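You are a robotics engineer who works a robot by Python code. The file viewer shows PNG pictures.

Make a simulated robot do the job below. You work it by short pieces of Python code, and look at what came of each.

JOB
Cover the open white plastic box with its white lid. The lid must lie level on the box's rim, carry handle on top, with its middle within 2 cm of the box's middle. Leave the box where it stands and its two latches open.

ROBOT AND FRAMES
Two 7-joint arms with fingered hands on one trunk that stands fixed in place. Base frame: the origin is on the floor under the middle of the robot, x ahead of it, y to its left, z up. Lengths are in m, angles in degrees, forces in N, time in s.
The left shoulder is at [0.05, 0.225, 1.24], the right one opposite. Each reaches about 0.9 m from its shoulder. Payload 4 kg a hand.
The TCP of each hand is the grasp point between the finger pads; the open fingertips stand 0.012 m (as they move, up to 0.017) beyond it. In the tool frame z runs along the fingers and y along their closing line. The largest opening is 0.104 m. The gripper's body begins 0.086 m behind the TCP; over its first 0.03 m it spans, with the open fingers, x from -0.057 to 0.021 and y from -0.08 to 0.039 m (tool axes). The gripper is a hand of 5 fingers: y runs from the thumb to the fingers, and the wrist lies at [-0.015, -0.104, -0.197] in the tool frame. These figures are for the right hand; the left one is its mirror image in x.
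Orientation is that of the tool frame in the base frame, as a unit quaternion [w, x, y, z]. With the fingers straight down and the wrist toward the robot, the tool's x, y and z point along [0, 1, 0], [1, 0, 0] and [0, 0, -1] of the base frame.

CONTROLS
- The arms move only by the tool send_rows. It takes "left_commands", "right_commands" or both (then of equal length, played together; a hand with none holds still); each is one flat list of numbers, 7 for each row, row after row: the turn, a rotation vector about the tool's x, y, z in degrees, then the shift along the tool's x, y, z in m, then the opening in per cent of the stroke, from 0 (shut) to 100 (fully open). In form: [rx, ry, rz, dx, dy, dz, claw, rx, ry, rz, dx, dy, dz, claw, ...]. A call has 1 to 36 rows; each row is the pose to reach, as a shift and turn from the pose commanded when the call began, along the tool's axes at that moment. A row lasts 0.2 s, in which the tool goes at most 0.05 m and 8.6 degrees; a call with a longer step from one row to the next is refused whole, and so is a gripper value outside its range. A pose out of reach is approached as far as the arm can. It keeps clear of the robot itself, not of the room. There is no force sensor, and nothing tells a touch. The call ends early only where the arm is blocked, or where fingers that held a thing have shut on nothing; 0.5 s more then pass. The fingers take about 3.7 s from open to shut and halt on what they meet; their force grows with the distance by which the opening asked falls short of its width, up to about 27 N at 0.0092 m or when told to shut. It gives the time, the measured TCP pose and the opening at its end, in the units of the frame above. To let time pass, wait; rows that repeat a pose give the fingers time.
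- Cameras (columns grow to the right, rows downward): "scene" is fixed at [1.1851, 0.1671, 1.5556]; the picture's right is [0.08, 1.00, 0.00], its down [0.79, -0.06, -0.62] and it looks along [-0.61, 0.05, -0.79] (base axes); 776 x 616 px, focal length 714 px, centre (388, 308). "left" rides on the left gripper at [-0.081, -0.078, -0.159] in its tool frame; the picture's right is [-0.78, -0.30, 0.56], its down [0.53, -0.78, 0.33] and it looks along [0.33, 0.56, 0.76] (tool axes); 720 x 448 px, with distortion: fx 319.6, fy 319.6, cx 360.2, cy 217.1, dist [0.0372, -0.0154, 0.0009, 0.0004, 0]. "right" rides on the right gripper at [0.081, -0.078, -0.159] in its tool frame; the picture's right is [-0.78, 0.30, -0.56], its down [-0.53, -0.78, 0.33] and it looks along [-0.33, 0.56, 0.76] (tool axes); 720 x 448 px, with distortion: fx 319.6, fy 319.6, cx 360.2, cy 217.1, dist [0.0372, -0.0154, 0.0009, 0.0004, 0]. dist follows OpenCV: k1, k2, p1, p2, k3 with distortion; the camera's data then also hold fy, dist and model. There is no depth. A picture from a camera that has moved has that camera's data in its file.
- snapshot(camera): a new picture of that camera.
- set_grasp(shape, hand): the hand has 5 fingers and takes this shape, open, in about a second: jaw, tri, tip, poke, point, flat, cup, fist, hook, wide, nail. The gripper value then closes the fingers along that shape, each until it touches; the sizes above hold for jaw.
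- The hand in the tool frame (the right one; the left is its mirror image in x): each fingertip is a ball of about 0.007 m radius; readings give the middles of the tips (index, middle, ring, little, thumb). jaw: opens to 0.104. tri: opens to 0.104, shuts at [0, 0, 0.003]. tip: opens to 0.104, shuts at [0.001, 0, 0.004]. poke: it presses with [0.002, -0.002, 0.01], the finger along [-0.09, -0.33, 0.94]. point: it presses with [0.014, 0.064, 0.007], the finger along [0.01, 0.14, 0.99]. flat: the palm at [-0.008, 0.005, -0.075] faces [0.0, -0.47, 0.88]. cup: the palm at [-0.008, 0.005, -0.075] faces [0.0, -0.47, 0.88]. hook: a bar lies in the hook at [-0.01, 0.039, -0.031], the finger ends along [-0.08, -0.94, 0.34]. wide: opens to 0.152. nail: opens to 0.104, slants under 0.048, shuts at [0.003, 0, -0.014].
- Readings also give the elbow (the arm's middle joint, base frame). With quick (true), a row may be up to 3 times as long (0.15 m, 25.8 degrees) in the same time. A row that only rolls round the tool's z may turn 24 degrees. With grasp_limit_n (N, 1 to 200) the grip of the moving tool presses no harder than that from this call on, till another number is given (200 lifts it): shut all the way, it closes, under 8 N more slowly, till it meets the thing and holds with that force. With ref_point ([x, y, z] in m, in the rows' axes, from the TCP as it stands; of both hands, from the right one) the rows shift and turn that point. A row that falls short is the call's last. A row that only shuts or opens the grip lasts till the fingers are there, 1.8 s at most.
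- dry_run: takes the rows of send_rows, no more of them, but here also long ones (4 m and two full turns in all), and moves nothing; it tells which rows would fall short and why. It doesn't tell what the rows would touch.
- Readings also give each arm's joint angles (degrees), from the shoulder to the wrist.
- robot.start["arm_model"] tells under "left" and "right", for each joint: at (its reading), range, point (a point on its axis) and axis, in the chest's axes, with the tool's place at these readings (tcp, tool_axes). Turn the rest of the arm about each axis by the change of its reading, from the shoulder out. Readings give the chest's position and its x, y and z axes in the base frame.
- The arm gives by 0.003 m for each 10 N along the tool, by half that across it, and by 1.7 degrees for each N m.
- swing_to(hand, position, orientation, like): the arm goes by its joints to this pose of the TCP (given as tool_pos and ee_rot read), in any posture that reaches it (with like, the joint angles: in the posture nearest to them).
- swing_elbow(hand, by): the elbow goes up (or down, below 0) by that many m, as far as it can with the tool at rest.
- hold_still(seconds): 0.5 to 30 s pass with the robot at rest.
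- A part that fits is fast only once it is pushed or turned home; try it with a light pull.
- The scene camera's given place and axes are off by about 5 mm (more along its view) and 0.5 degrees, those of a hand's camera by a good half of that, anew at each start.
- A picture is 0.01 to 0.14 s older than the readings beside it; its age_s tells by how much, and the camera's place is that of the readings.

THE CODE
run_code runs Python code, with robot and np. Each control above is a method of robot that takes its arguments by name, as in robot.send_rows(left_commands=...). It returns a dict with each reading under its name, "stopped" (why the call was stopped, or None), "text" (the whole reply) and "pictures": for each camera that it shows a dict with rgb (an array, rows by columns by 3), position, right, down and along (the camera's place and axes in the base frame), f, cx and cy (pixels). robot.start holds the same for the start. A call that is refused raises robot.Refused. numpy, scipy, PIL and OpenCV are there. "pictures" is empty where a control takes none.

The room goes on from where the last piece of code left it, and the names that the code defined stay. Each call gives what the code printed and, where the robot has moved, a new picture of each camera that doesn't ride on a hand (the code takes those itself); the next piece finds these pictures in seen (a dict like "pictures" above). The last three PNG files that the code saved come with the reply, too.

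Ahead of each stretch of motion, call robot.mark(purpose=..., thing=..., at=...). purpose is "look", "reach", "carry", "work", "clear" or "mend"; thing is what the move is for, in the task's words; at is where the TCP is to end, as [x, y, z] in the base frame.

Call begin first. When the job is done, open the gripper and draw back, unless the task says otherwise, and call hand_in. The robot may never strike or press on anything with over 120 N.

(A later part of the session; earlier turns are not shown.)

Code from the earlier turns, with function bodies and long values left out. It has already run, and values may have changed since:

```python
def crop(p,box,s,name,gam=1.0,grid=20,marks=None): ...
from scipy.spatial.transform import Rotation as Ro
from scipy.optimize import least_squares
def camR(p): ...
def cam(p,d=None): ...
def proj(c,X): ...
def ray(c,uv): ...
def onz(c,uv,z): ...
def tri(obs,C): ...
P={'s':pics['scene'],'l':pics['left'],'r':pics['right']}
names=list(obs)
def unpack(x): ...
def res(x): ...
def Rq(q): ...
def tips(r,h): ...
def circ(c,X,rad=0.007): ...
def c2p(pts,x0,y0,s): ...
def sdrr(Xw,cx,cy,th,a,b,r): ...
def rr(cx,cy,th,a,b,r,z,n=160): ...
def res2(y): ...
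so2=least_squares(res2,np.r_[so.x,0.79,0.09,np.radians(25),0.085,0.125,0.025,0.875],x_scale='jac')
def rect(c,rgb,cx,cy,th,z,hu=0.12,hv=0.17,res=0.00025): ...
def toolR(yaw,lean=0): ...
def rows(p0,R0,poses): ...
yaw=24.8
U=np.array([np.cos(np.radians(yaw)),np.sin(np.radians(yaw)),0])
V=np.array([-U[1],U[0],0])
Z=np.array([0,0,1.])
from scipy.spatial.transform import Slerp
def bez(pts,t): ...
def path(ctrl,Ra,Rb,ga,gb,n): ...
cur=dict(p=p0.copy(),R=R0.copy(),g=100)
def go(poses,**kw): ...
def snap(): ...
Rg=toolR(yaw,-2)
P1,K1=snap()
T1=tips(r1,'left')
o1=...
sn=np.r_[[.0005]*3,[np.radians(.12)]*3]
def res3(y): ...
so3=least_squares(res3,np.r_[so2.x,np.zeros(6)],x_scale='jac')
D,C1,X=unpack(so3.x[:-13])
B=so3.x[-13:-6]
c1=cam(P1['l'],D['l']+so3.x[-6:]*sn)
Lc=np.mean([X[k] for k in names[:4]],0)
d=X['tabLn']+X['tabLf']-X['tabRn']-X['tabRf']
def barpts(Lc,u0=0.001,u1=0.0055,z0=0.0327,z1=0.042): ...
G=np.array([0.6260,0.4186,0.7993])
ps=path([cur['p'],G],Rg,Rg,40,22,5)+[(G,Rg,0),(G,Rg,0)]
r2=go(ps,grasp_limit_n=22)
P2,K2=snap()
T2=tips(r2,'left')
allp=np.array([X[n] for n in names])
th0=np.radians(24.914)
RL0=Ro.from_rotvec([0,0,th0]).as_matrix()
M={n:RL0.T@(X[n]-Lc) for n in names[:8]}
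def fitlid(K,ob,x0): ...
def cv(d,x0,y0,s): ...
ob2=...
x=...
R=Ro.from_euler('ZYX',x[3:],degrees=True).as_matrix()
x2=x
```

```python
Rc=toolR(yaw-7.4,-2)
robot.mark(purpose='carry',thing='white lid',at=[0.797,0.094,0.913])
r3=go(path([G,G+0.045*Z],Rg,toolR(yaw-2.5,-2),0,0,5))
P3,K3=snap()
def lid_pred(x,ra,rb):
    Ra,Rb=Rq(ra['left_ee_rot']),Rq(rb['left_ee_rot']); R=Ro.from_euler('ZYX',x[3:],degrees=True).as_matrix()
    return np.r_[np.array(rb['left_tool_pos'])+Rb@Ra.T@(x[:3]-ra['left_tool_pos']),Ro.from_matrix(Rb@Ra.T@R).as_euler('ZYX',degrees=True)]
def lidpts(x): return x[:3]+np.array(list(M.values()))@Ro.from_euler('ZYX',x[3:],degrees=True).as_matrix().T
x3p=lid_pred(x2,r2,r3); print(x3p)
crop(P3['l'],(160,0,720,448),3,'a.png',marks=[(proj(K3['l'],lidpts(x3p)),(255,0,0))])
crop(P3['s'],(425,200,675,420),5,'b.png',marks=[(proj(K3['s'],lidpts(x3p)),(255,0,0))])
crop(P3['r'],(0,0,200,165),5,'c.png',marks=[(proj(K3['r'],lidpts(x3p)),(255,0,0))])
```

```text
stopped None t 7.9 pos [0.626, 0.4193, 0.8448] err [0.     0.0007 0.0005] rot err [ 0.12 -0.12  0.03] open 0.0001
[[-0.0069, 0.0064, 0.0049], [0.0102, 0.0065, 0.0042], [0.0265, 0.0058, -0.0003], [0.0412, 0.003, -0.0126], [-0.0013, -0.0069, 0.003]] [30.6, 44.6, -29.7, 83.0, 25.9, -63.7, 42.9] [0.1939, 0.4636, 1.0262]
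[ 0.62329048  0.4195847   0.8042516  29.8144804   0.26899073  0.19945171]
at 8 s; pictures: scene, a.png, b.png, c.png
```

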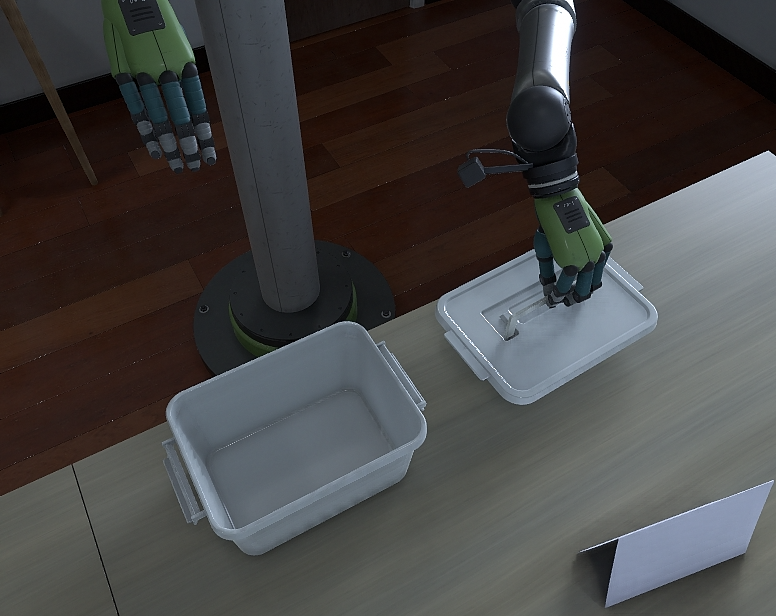

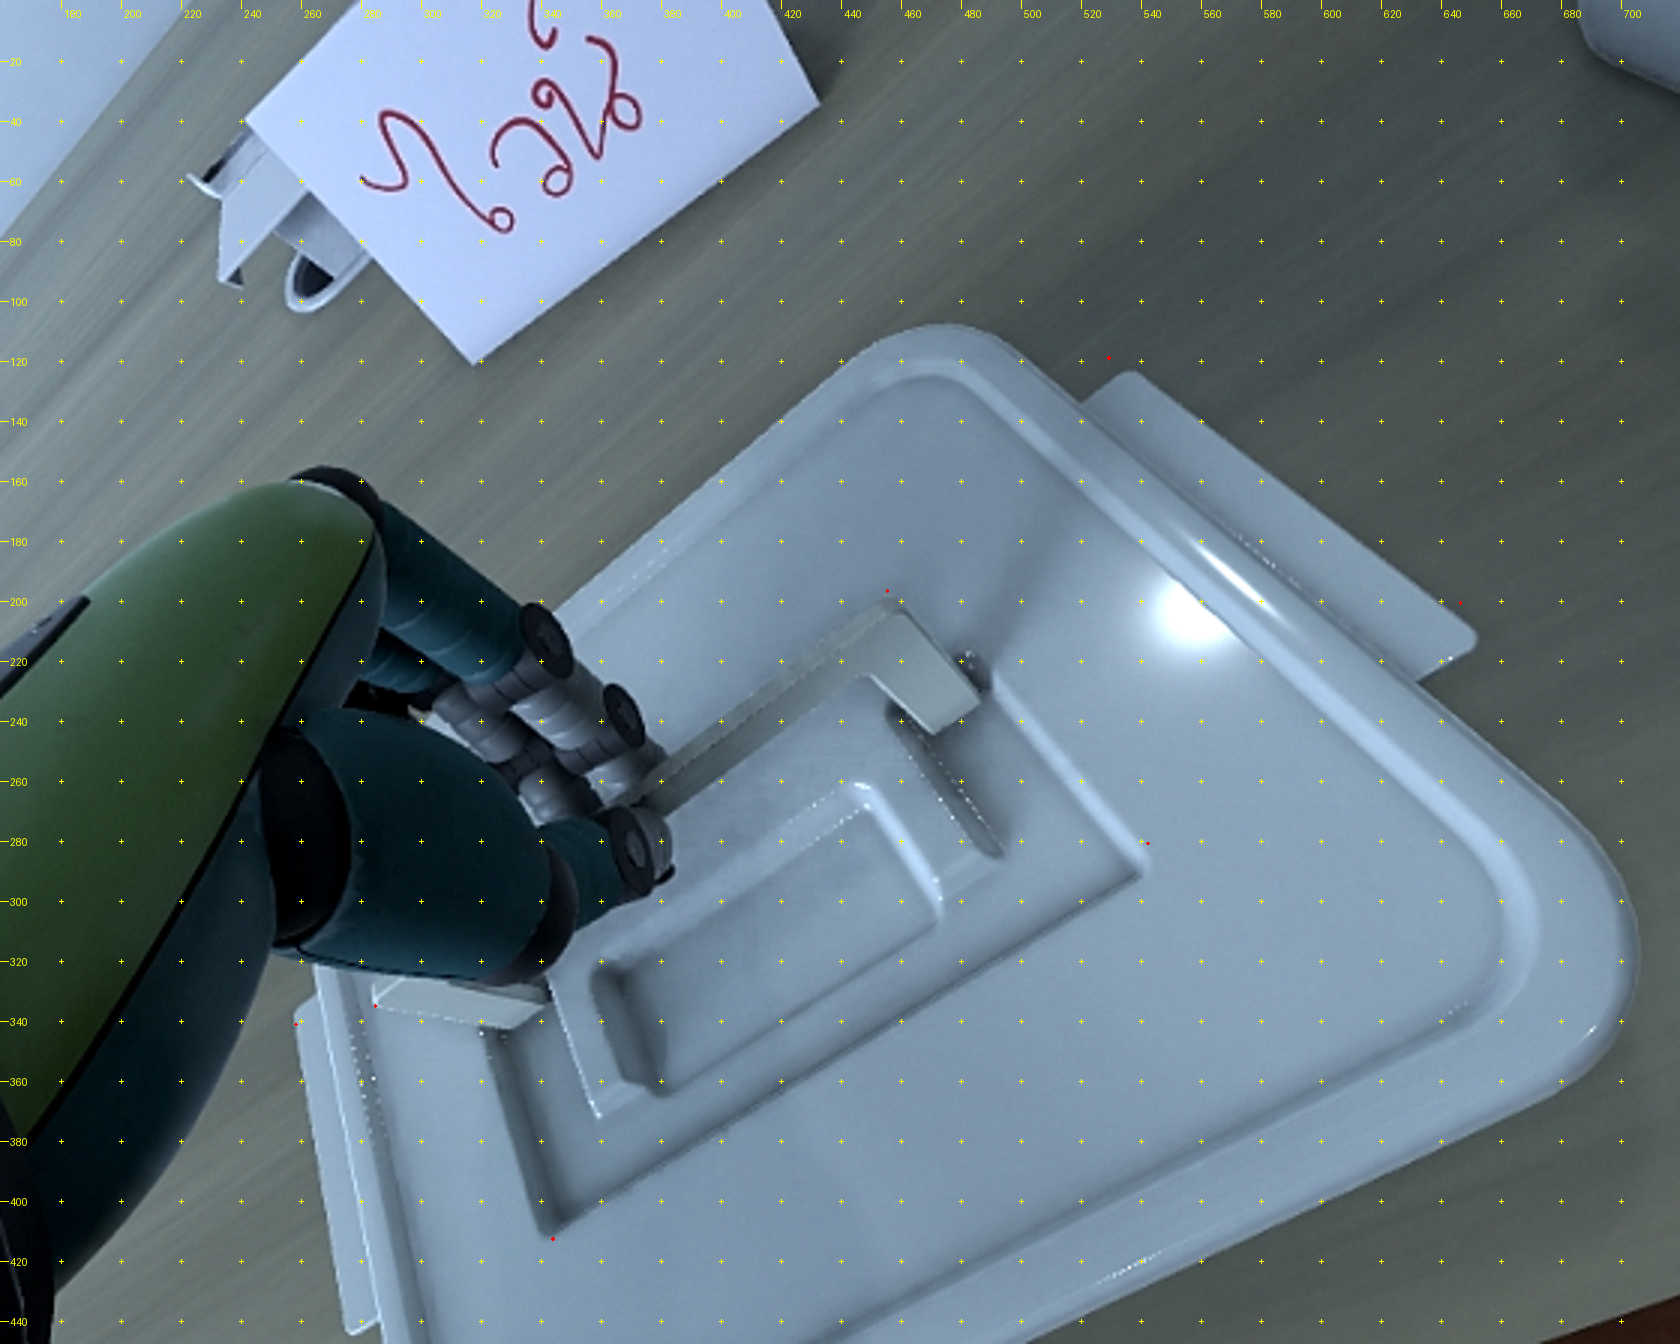

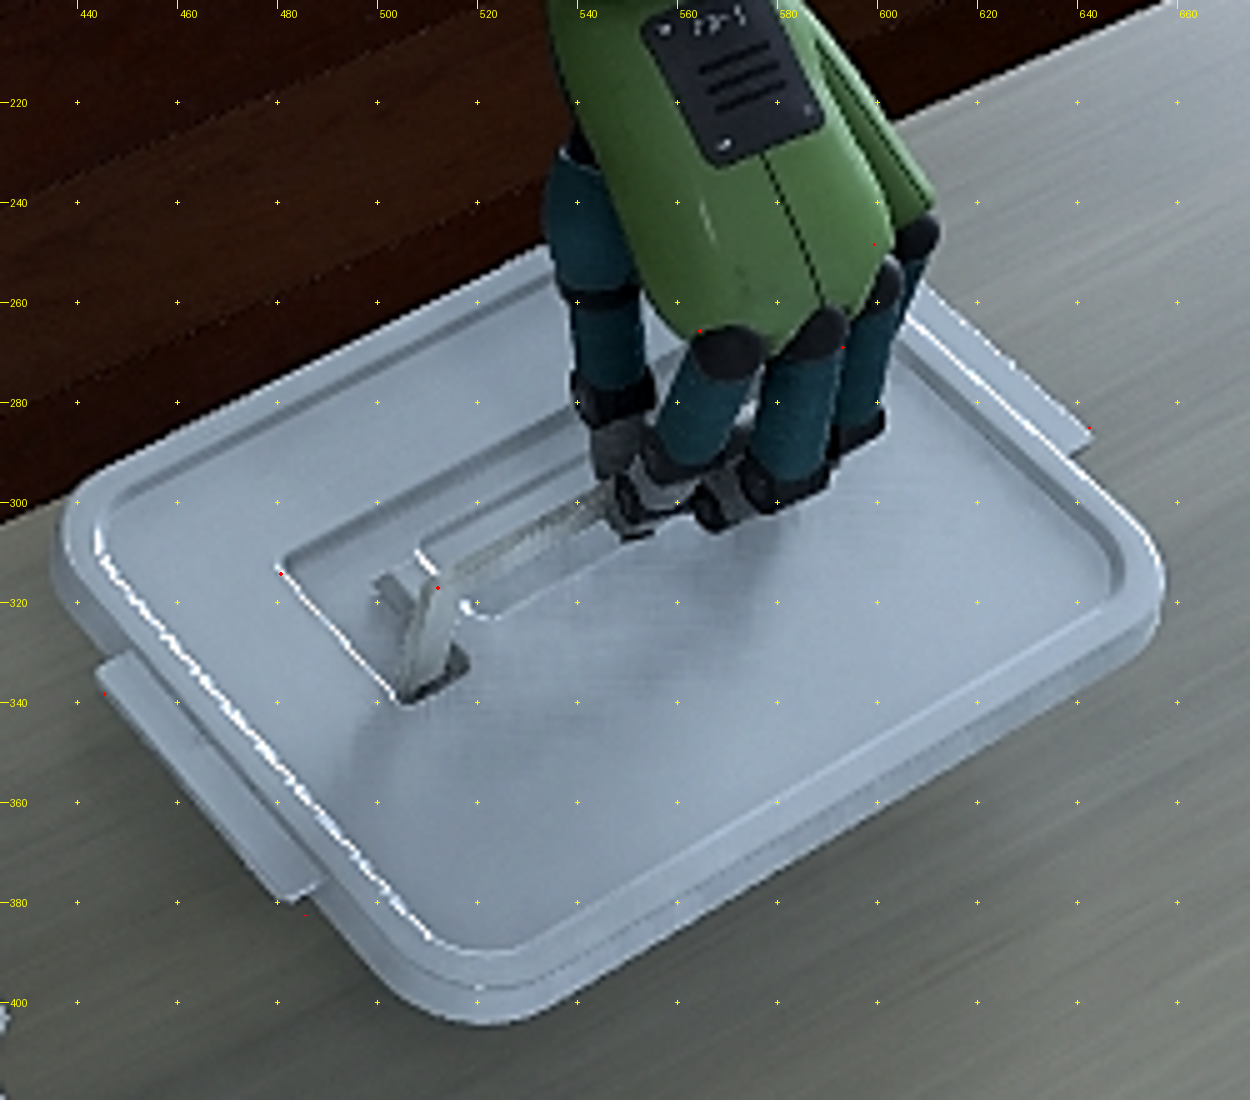

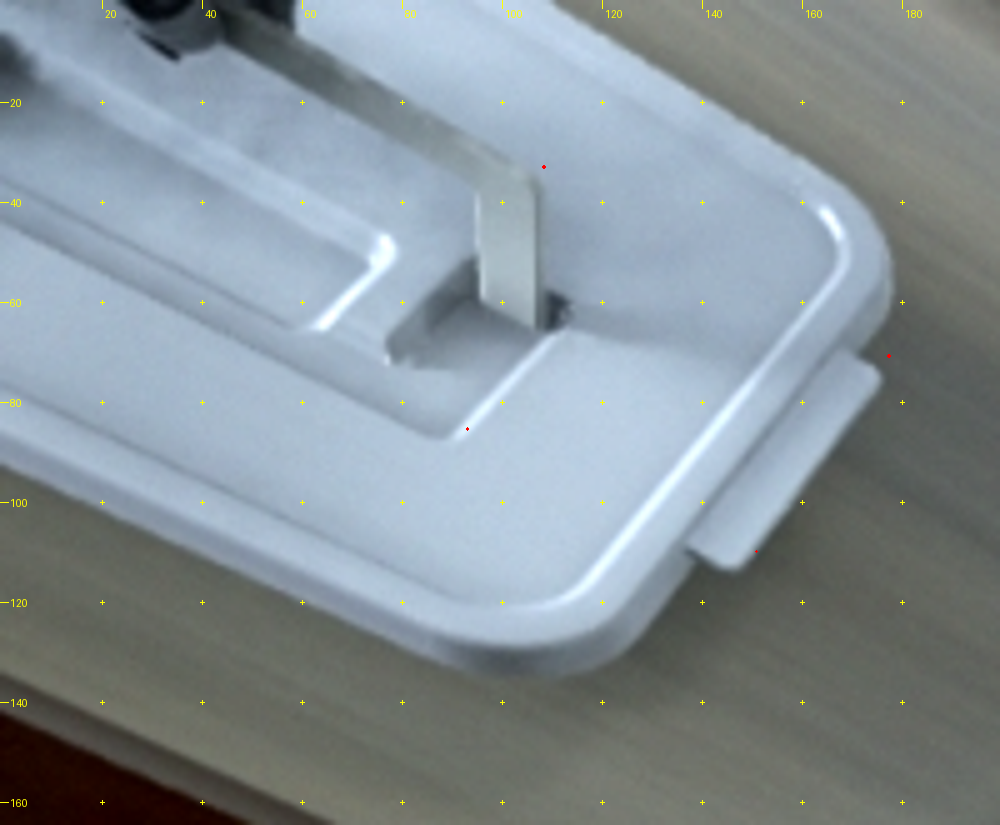

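```python
ob3={'l':cv(dict(tabRf=(1131,369),tabRn=(1481,640),hR=(889,597),hL=(372,1002),recR=(1149,874),recL=(548,1240),tabLf=(292,1015),tabLn=(349,1337)),160,0,3),
's':cv(dict(tabRn=(95,673),tabRf=(288,903),tabLf=(1094,435),recR=(276,565),hR=(430,578)),425,200,5),
'r':cv(dict(tabRn=(735,572),tabRf=(882,377),recR=(450,442),hR=(530,178)),0,0,5)}
for cs in ['l','sr','lsr']:
    x,e=fitlid(K3,{c:ob3[c] for c in cs},x3p); print(cs,np.round(x,4).tolist(),e)
x3=x
def hand_for(xt,x,r):
    Rt=Ro.from_euler('ZYX',xt[3:],degrees=True).as_matrix(); R=Ro.from_euler('ZYX',x[3:],degrees=True).as_matrix(); dR=Rt@R.T
    return np.array(xt[:3])+dR@(cur['p']-x[:3]), dR@cur['R']
Bc=np.r_[B[:2],0]-0.0005*V
xt=np.r_[Bc[:2],B[6]+0.0102+0.016,25.0,0,0]
ph,Rh=hand_for(xt,x3,r3); print(ph,Rh.round(3))
a=cur['p']; carry=path([a,a+0.15*Z,a*[1,1,0]+0.3*(ph-a)*[1,1,0]+1.0*Z,ph+0.04*Z,ph],cur['R'],Rh,0,0,18)
for p,R,g in carry: print(p.round(3),'end gap',round((p-Bc)@V-0.28,3),'bottom over rim',round(p[2]-0.051-B[6],3))
print(robot.dry_run(left_commands=rows(cur['p'],cur['R'],carry+[(ph-0.035*Z,Rh,0)]))['text'])
```

```text
l [0.6214, 0.4199, 0.8045, 27.7862, 0.5186, -0.1526] 2.618409039728514
sr [0.6211, 0.4191, 0.803, 28.0028, 0.0574, 0.3982] 1.301013603723342
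lsr [0.6216, 0.4194, 0.8037, 27.9303, 0.0804, 0.4848] 2.7532053924535
[0.79811561 0.09194208 0.93942589] [[-0.332  0.943  0.038]
 [ 0.943  0.332  0.005]
 [-0.008  0.037 -0.999]]
[0.626 0.419 0.848] end gap 0.086 bottom over rim -0.075
[0.626 0.418 0.86 ] end gap 0.086 bottom over rim -0.064
[0.627 0.416 0.878] end gap 0.084 bottom over rim -0.045
[0.63  0.411 0.901] end gap 0.078 bottom over rim -0.022
[0.636 0.399 0.927] end gap 0.065 bottom over rim 0.003
[0.647 0.379 0.949] end gap 0.041 bottom over rim 0.026
[0.662 0.351 0.965] end gap 0.01 bottom over rim 0.042
[0.678 0.319 0.975] end gap -0.026 bottom over rim 0.051
[0.696 0.286 0.979] end gap -0.064 bottom over rim 0.056
[0.714 0.252 0.981] end gap -0.102 bottom over rim 0.057
[0.731 0.219 0.98 ] end gap -0.139 bottom over rim 0.056
[0.747 0.188 0.976] end gap -0.174 bottom over rim 0.053
[0.762 0.16  0.972] end gap -0.206 bottom over rim 0.048
[0.775 0.135 0.966] end gap -0.234 bottom over rim 0.042
[0.786 0.115 0.959] end gap -0.257 bottom over rim 0.036
[0.794 0.1   0.951] end gap -0.273 bottom over rim 0.028
[0.798 0.093 0.943] end gap -0.282 bottom over rim 0.02
[0.798 0.092 0.939] end gap -0.282 bottom over rim 0.016
every row is in reach
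left fingertips at the last pose, as now bent (base frame): [[0.807, 0.088, 0.9], [0.801, 0.104, 0.901], [0.794, 0.12, 0.905], [0.786, 0.133, 0.916], [0.792, 0.089, 0.901]]
at 8 s; pictures: scene
```

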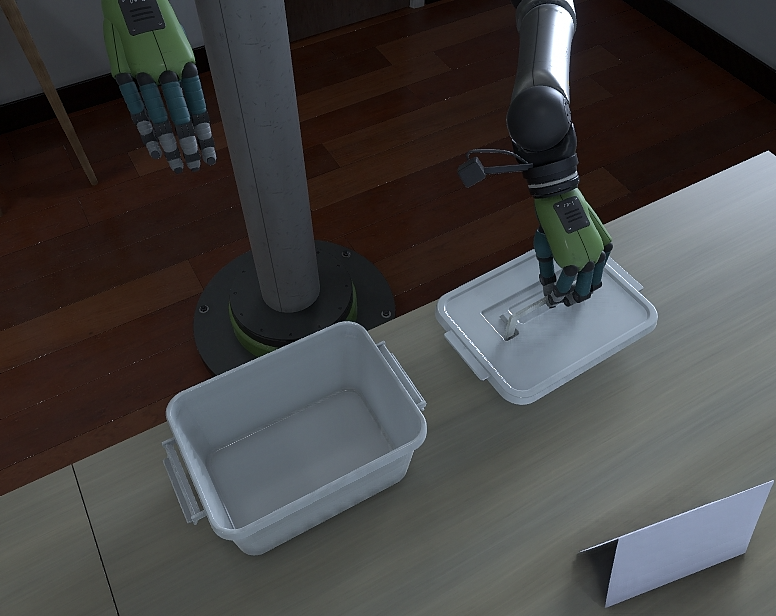

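```python
robot.mark(purpose='carry',thing='white lid',at=[0.798,0.092,0.912])
r4=go(carry)
P4,K4=snap()
x4p=lid_pred(x3,r3,r4); print(x4p)
bx=rr(*B[:3],B[3]+.002,B[4]+.002,B[5]+.002,B[6])
crop(P4['l'],(160,0,720,448),3,'a.png',marks=[(proj(K4['l'],lidpts(x4p)),(255,0,0))])
crop(P4['s'],(140,290,440,565),5,'b.png',marks=[(proj(K4['s'],lidpts(x4p)),(255,0,0))])
crop(P4['r'],(210,40,420,250),6,'c.png',marks=[(proj(K4['r'],lidpts(x4p)),(255,0,0))])
```

```text
stopped None t 11.8 pos [0.7982, 0.0924, 0.9386] err [ 0.0001  0.0005 -0.0008] rot err [-0.11  0.09  0.  ] open 0.0001
[[-0.0059, 0.0067, 0.0055], [0.0102, 0.0065, 0.0042], [0.0279, 0.0064, 0.0005], [0.0412, 0.003, -0.0126], [0.0003, -0.0065, 0.0021]] [70.0, -1.8, -49.0, 31.9, 15.6, -65.0, 50.7] [0.3811, 0.1976, 1.1351]
[ 0.7940706   0.09265577  0.89748687 25.0342882  -0.25225542  0.19024124]
at 12 s; pictures: scene, a.png, b.png, c.png
```

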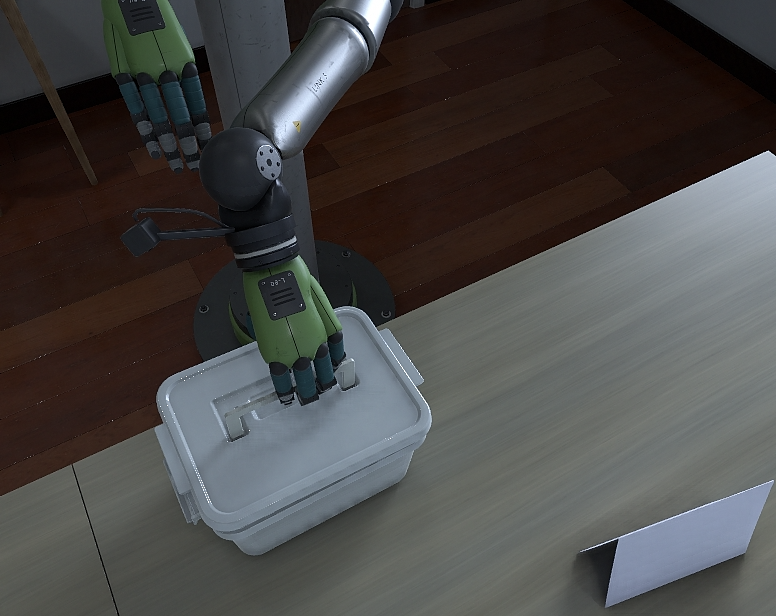

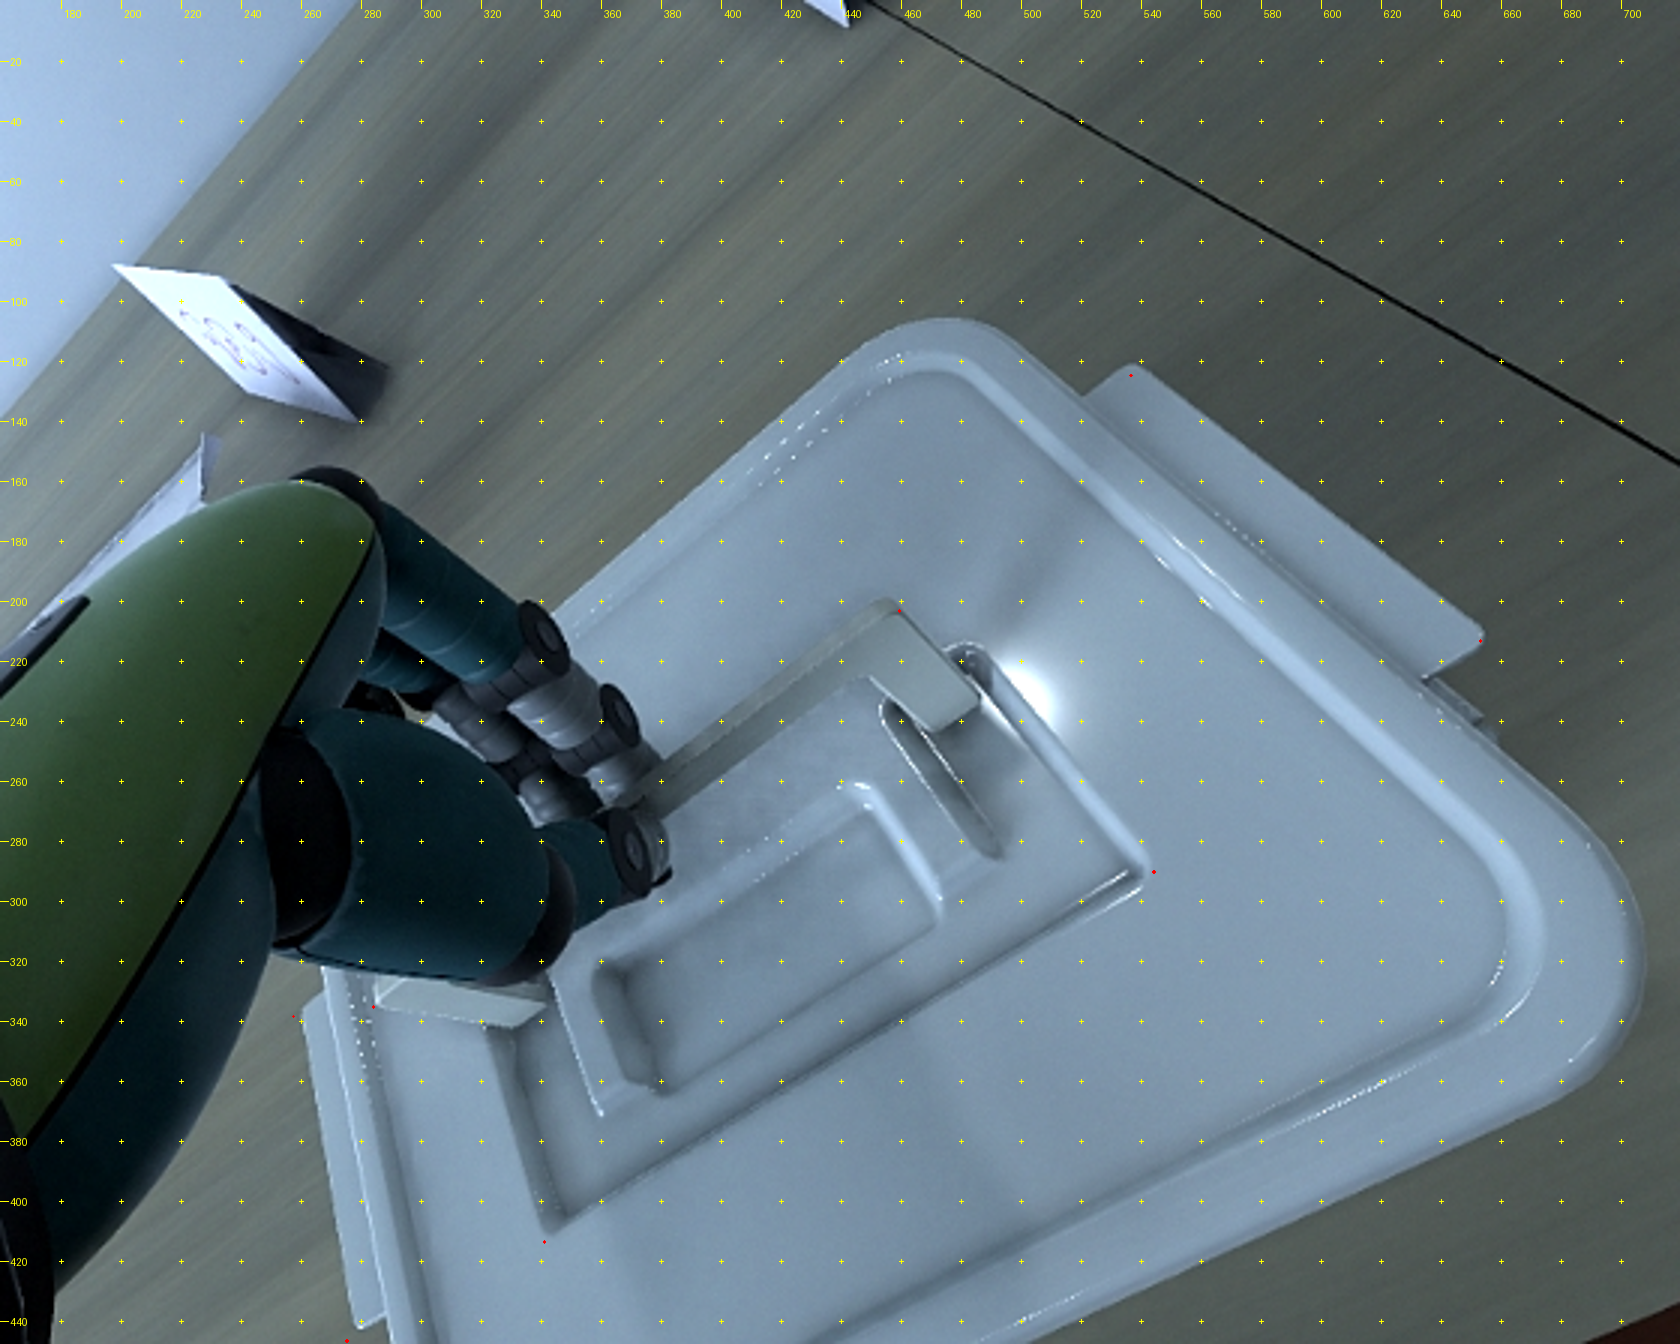

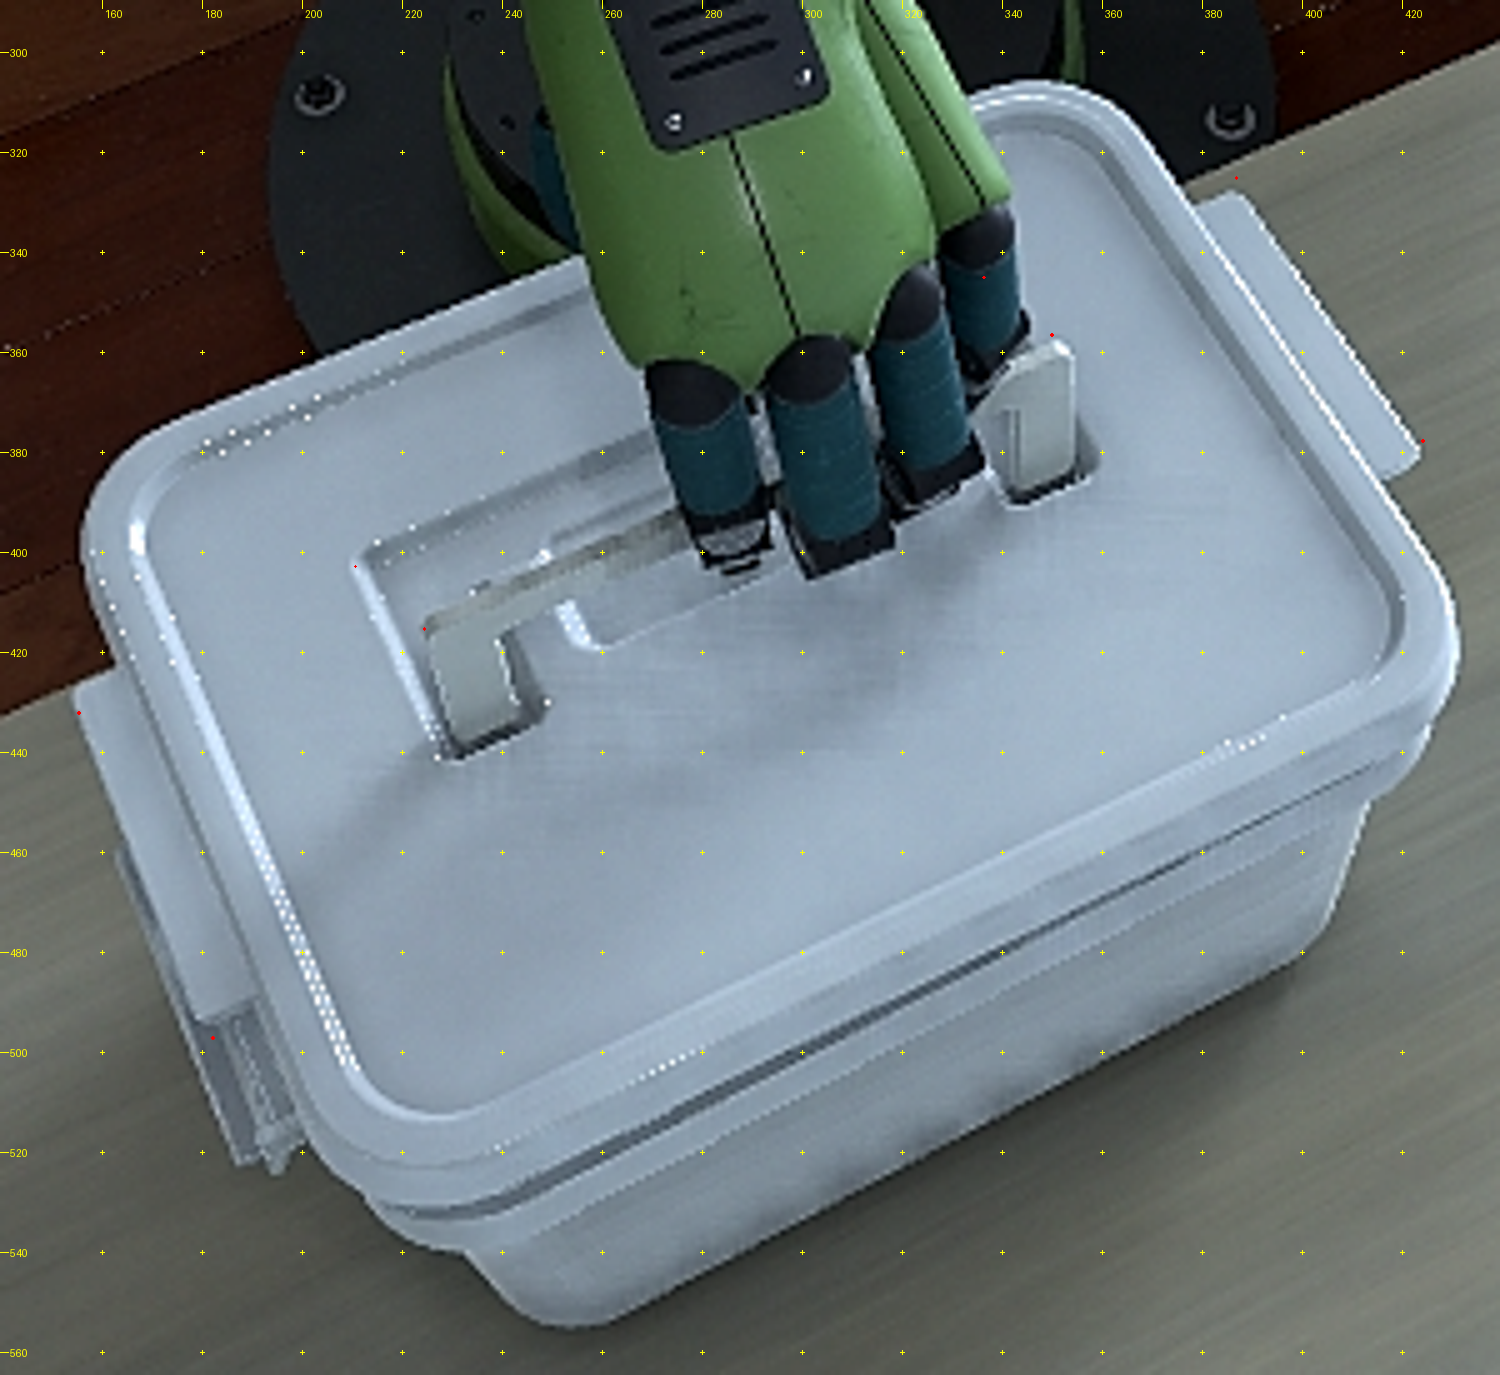

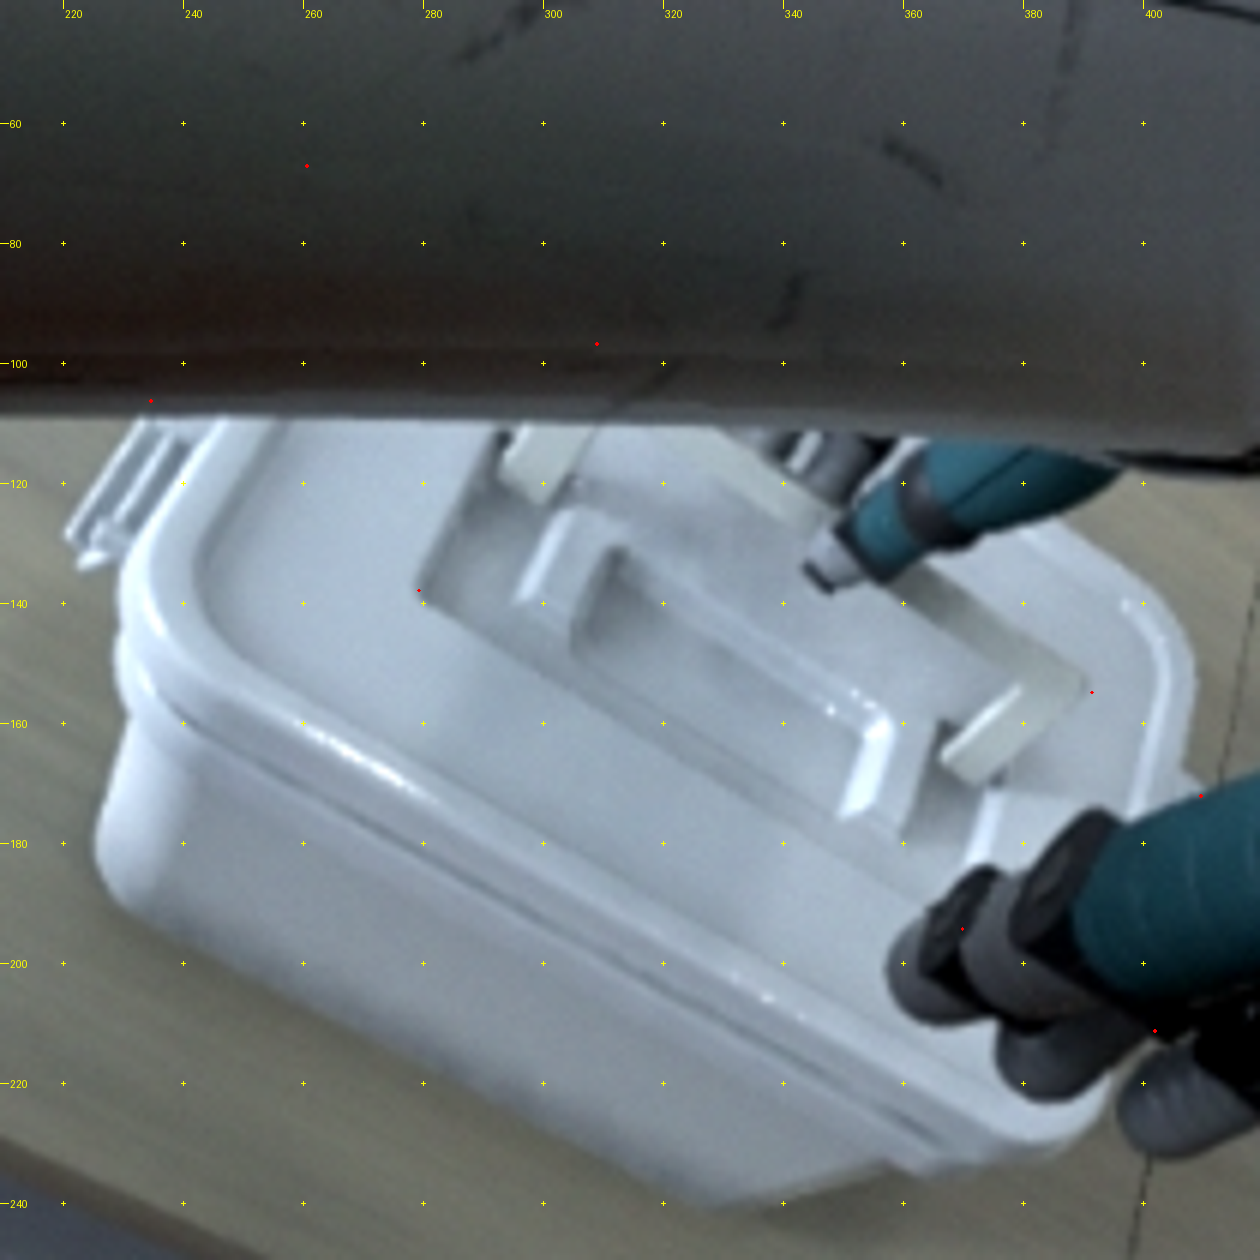

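```python
ob4={'l':cv(dict(tabRf=(1133,362),tabRn=(1489,636),hR=(889,597),hL=(374,1002),recR=(1151,874),recL=(549,1236),tabLf=(298,1012),tabLn=(357,1331)),160,0,3),
's':cv(dict(tabRn=(72,692),tabRf=(203,1023),tabLf=(1424,457),tabLn=(1240,190),recR=(353,556),hR=(424,622),hL=(1062,342)),140,290,5),
'r':cv(dict(recL=(413,597),hR=(1089,682)),210,40,6)}
for cs in ['l','s','sr','lsr']:
    x,e=fitlid(K4,{c:ob4[c] for c in cs},x4p); print(cs,np.round(x,4).tolist(),e)
x4=x
# lid outline, from the start pictures
def lidloop(x,a,b,r,z,n=140): return x[:3]+rr(0,0,0,a,b,r,z,n)@Ro.from_euler('ZYX',x[3:],degrees=True).as_matrix().T
x00=np.r_[Lc,24.914,0,0]
def mk(c,x): return [(proj(c,lidloop(x,.0950,.1258,.030,.0045)),(255,0,0)),(proj(c,lidloop(x,.0955,.1263,.030,-.0085)),(0,255,0))]
crop(P['s'],(425,245,665,430),6,'a.png',grid=0,marks=mk(C1['s'],x00))
crop(P4['s'],(140,290,440,565),5,'b.png',grid=0,marks=mk(K4['s'],x4)+[(proj(K4['s'],bx),(0,0,255))])
crop(P4['r'],(210,90,420,250),6,'c.png',grid=0,marks=mk(K4['r'],x4)+[(proj(K4['r'],bx),(0,0,255))])
print(P4['r']['position'],P['r']['position'],P4['r']['along'],P['r']['along'])
```

```text
l [0.7946, 0.0925, 0.8985, 24.4974, -0.2178, -1.4344] 2.5117801974831764
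s [0.794, 0.0925, 0.8979, 24.2603, 0.6212, -1.3378] 0.713272395165713
sr [0.7935, 0.0925, 0.8971, 24.5033, 0.7121, -1.7454] 1.496096109871376
lsr [0.7943, 0.0926, 0.8981, 24.4553, 0.2965, -1.6834] 2.8219933845027754
[0.4491 0.0507 1.2404] [0.4491 0.0507 1.2404] [ 0.6365 -0.1275 -0.7607] [ 0.6364 -0.1276 -0.7608]
at 12 s; pictures: a.png, b.png, c.png
```

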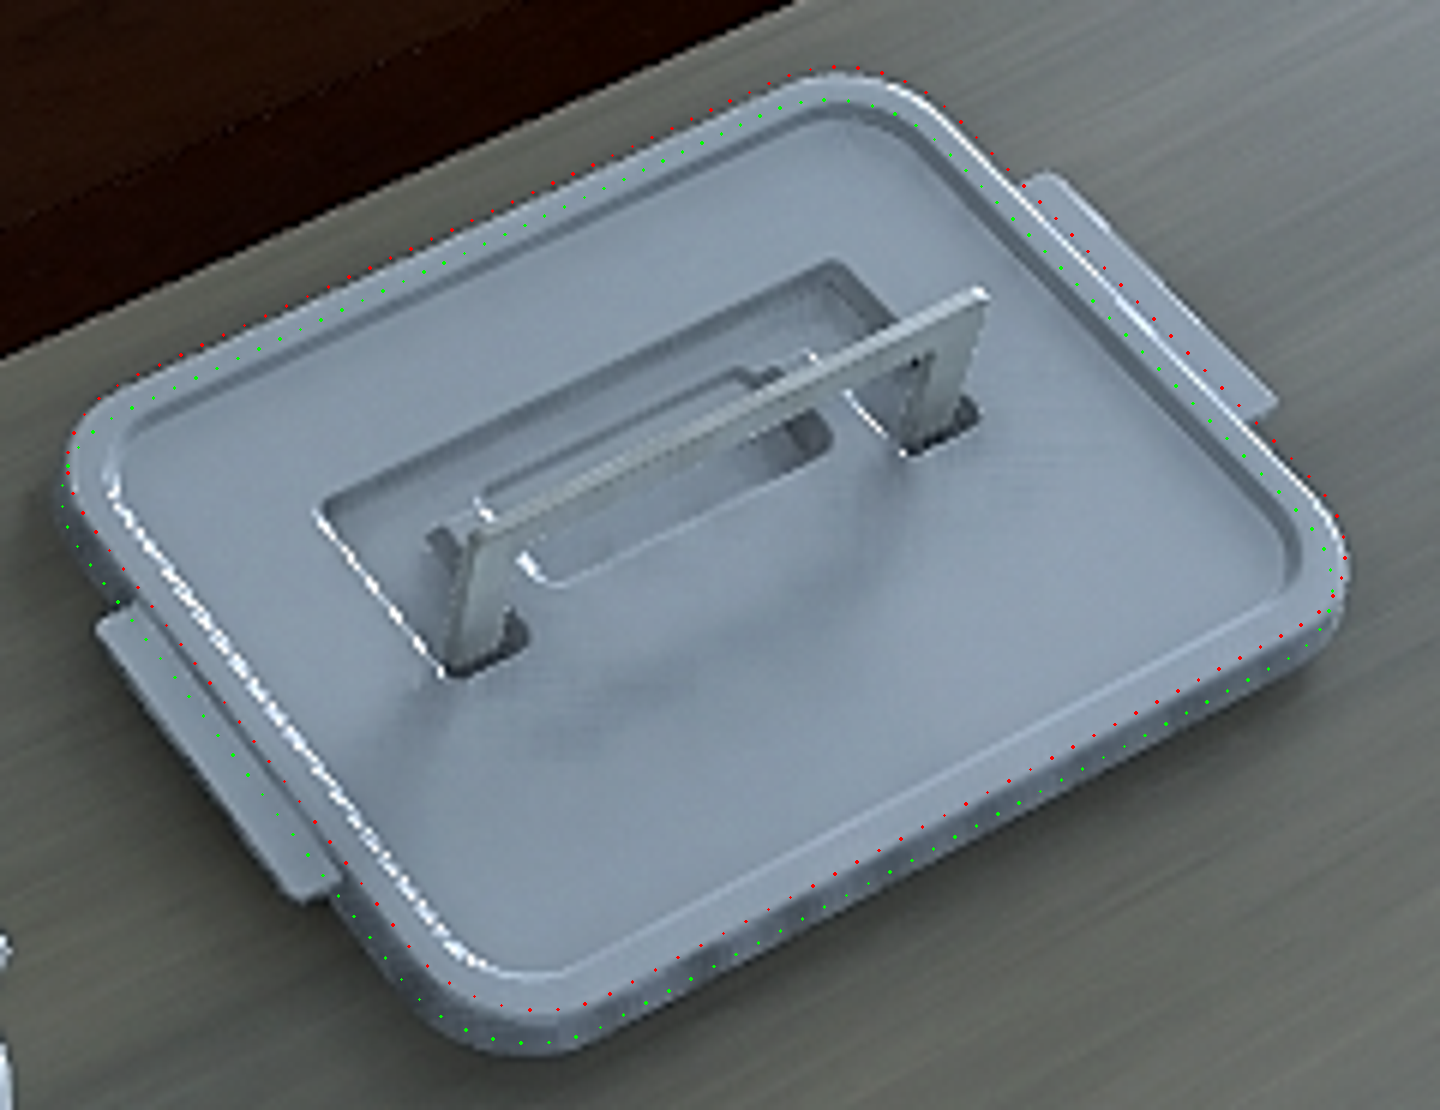

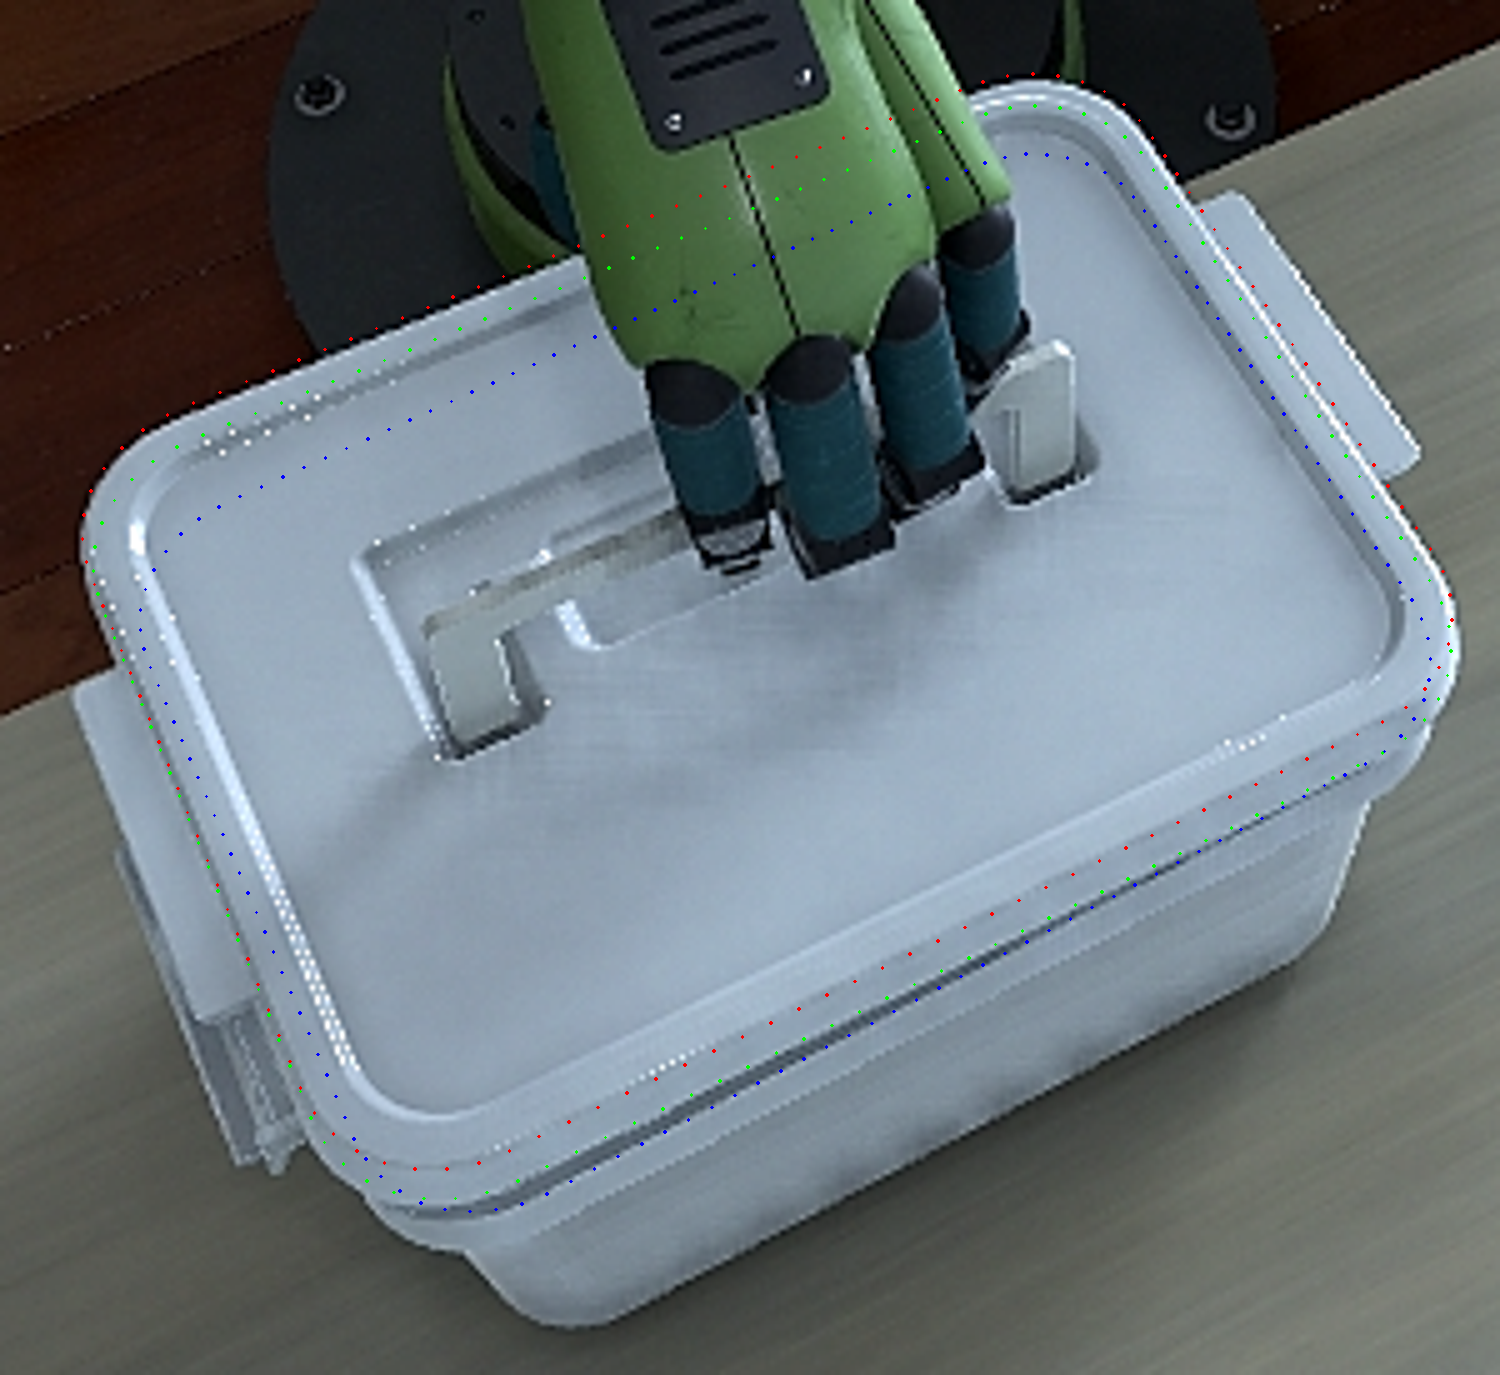

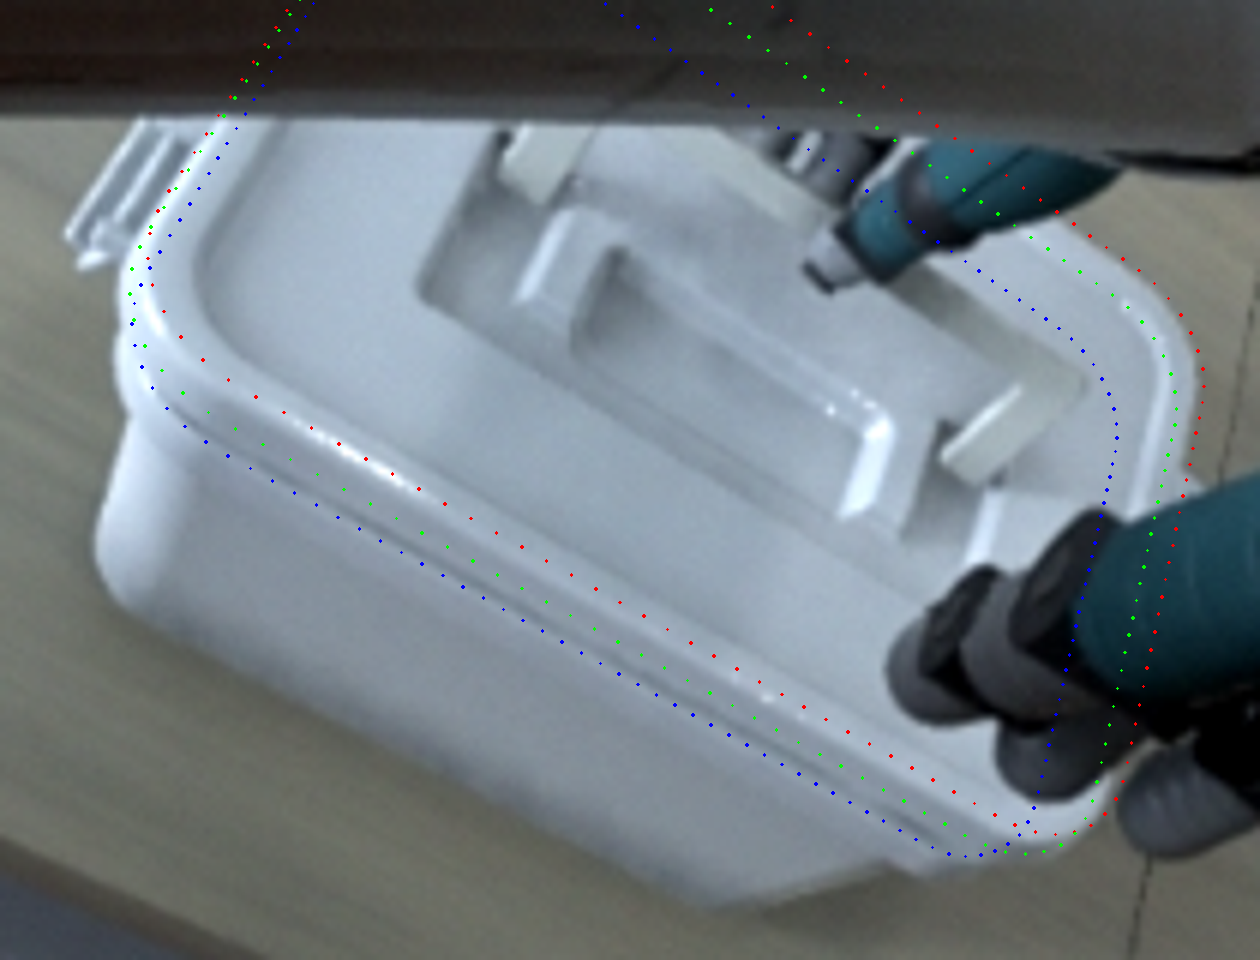

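```python
x4=np.array([0.7939,0.0926,0.8978,24.42,0.4,-1.6])
xt=np.r_[Bc[:2],0.8785,25.05,0,0]
pd,Rd=hand_for(xt,x4,r4); print(pd)
a=cur['p'].copy(); sl=Slerp([0,1],Ro.from_matrix([cur['R'],Rd]))
ps=[]
for e,ez in [(.4,.12),(.8,.32),(1,.55),(1,.75),(1,.9),(1,1)]:
    p=a+(pd-a)*[e,e,ez]; ps.append((p,sl(e).as_matrix(),0))
dr=robot.dry_run(left_commands=rows(cur['p'],cur['R'],ps+[(pd-0.012*Z,Rd,0)]))['text']; print(dr)
if dr.startswith('every'):
    robot.mark(purpose='carry',thing='white lid',at=[float(v) for v in pd])
    r5=go(ps)
    P5,K5=snap()
    x5p=lid_pred(x4,r4,r5); print(x5p.round(4).tolist())
    crop(P5['l'],(160,0,720,448),3,'a.png',marks=[(proj(K5['l'],lidpts(x5p)),(255,0,0))])
    crop(P5['s'],(140,290,440,565),5,'b.png',marks=[(proj(K5['s'],lidpts(x5p)),(255,0,0))])
    crop(P5['r'],(210,40,420,250),6,'c.png',marks=[(proj(K5['r'],lidpts(x5p)),(255,0,0))])
```

```text
[0.79836464 0.09091544 0.92006814]
every row is in reach
left fingertips at the last pose, as now bent (base frame): [[0.807, 0.088, 0.903], [0.801, 0.103, 0.905], [0.794, 0.12, 0.909], [0.786, 0.132, 0.921], [0.791, 0.089, 0.905]]
stopped None t 13.3 pos [0.7981, 0.092, 0.9197] err [-0.0003  0.0011 -0.0004] rot err [ 0.24 -0.22  0.18] open 0.0001
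[[-0.0059, 0.0067, 0.0055], [0.0102, 0.0065, 0.0042], [0.0266, 0.0045, -0.0003], [0.0412, 0.003, -0.0126], [-0.0011, -0.0072, 0.0029]] [72.7, -2.5, -62.5, 26.5, 25.9, -61.3, 54.5] [0.3875, 0.1922, 1.145]
[0.7934, 0.093, 0.879, 24.8676, 0.3805, -0.2721]
at 13 s; pictures: scene, a.png, b.png, c.png
```

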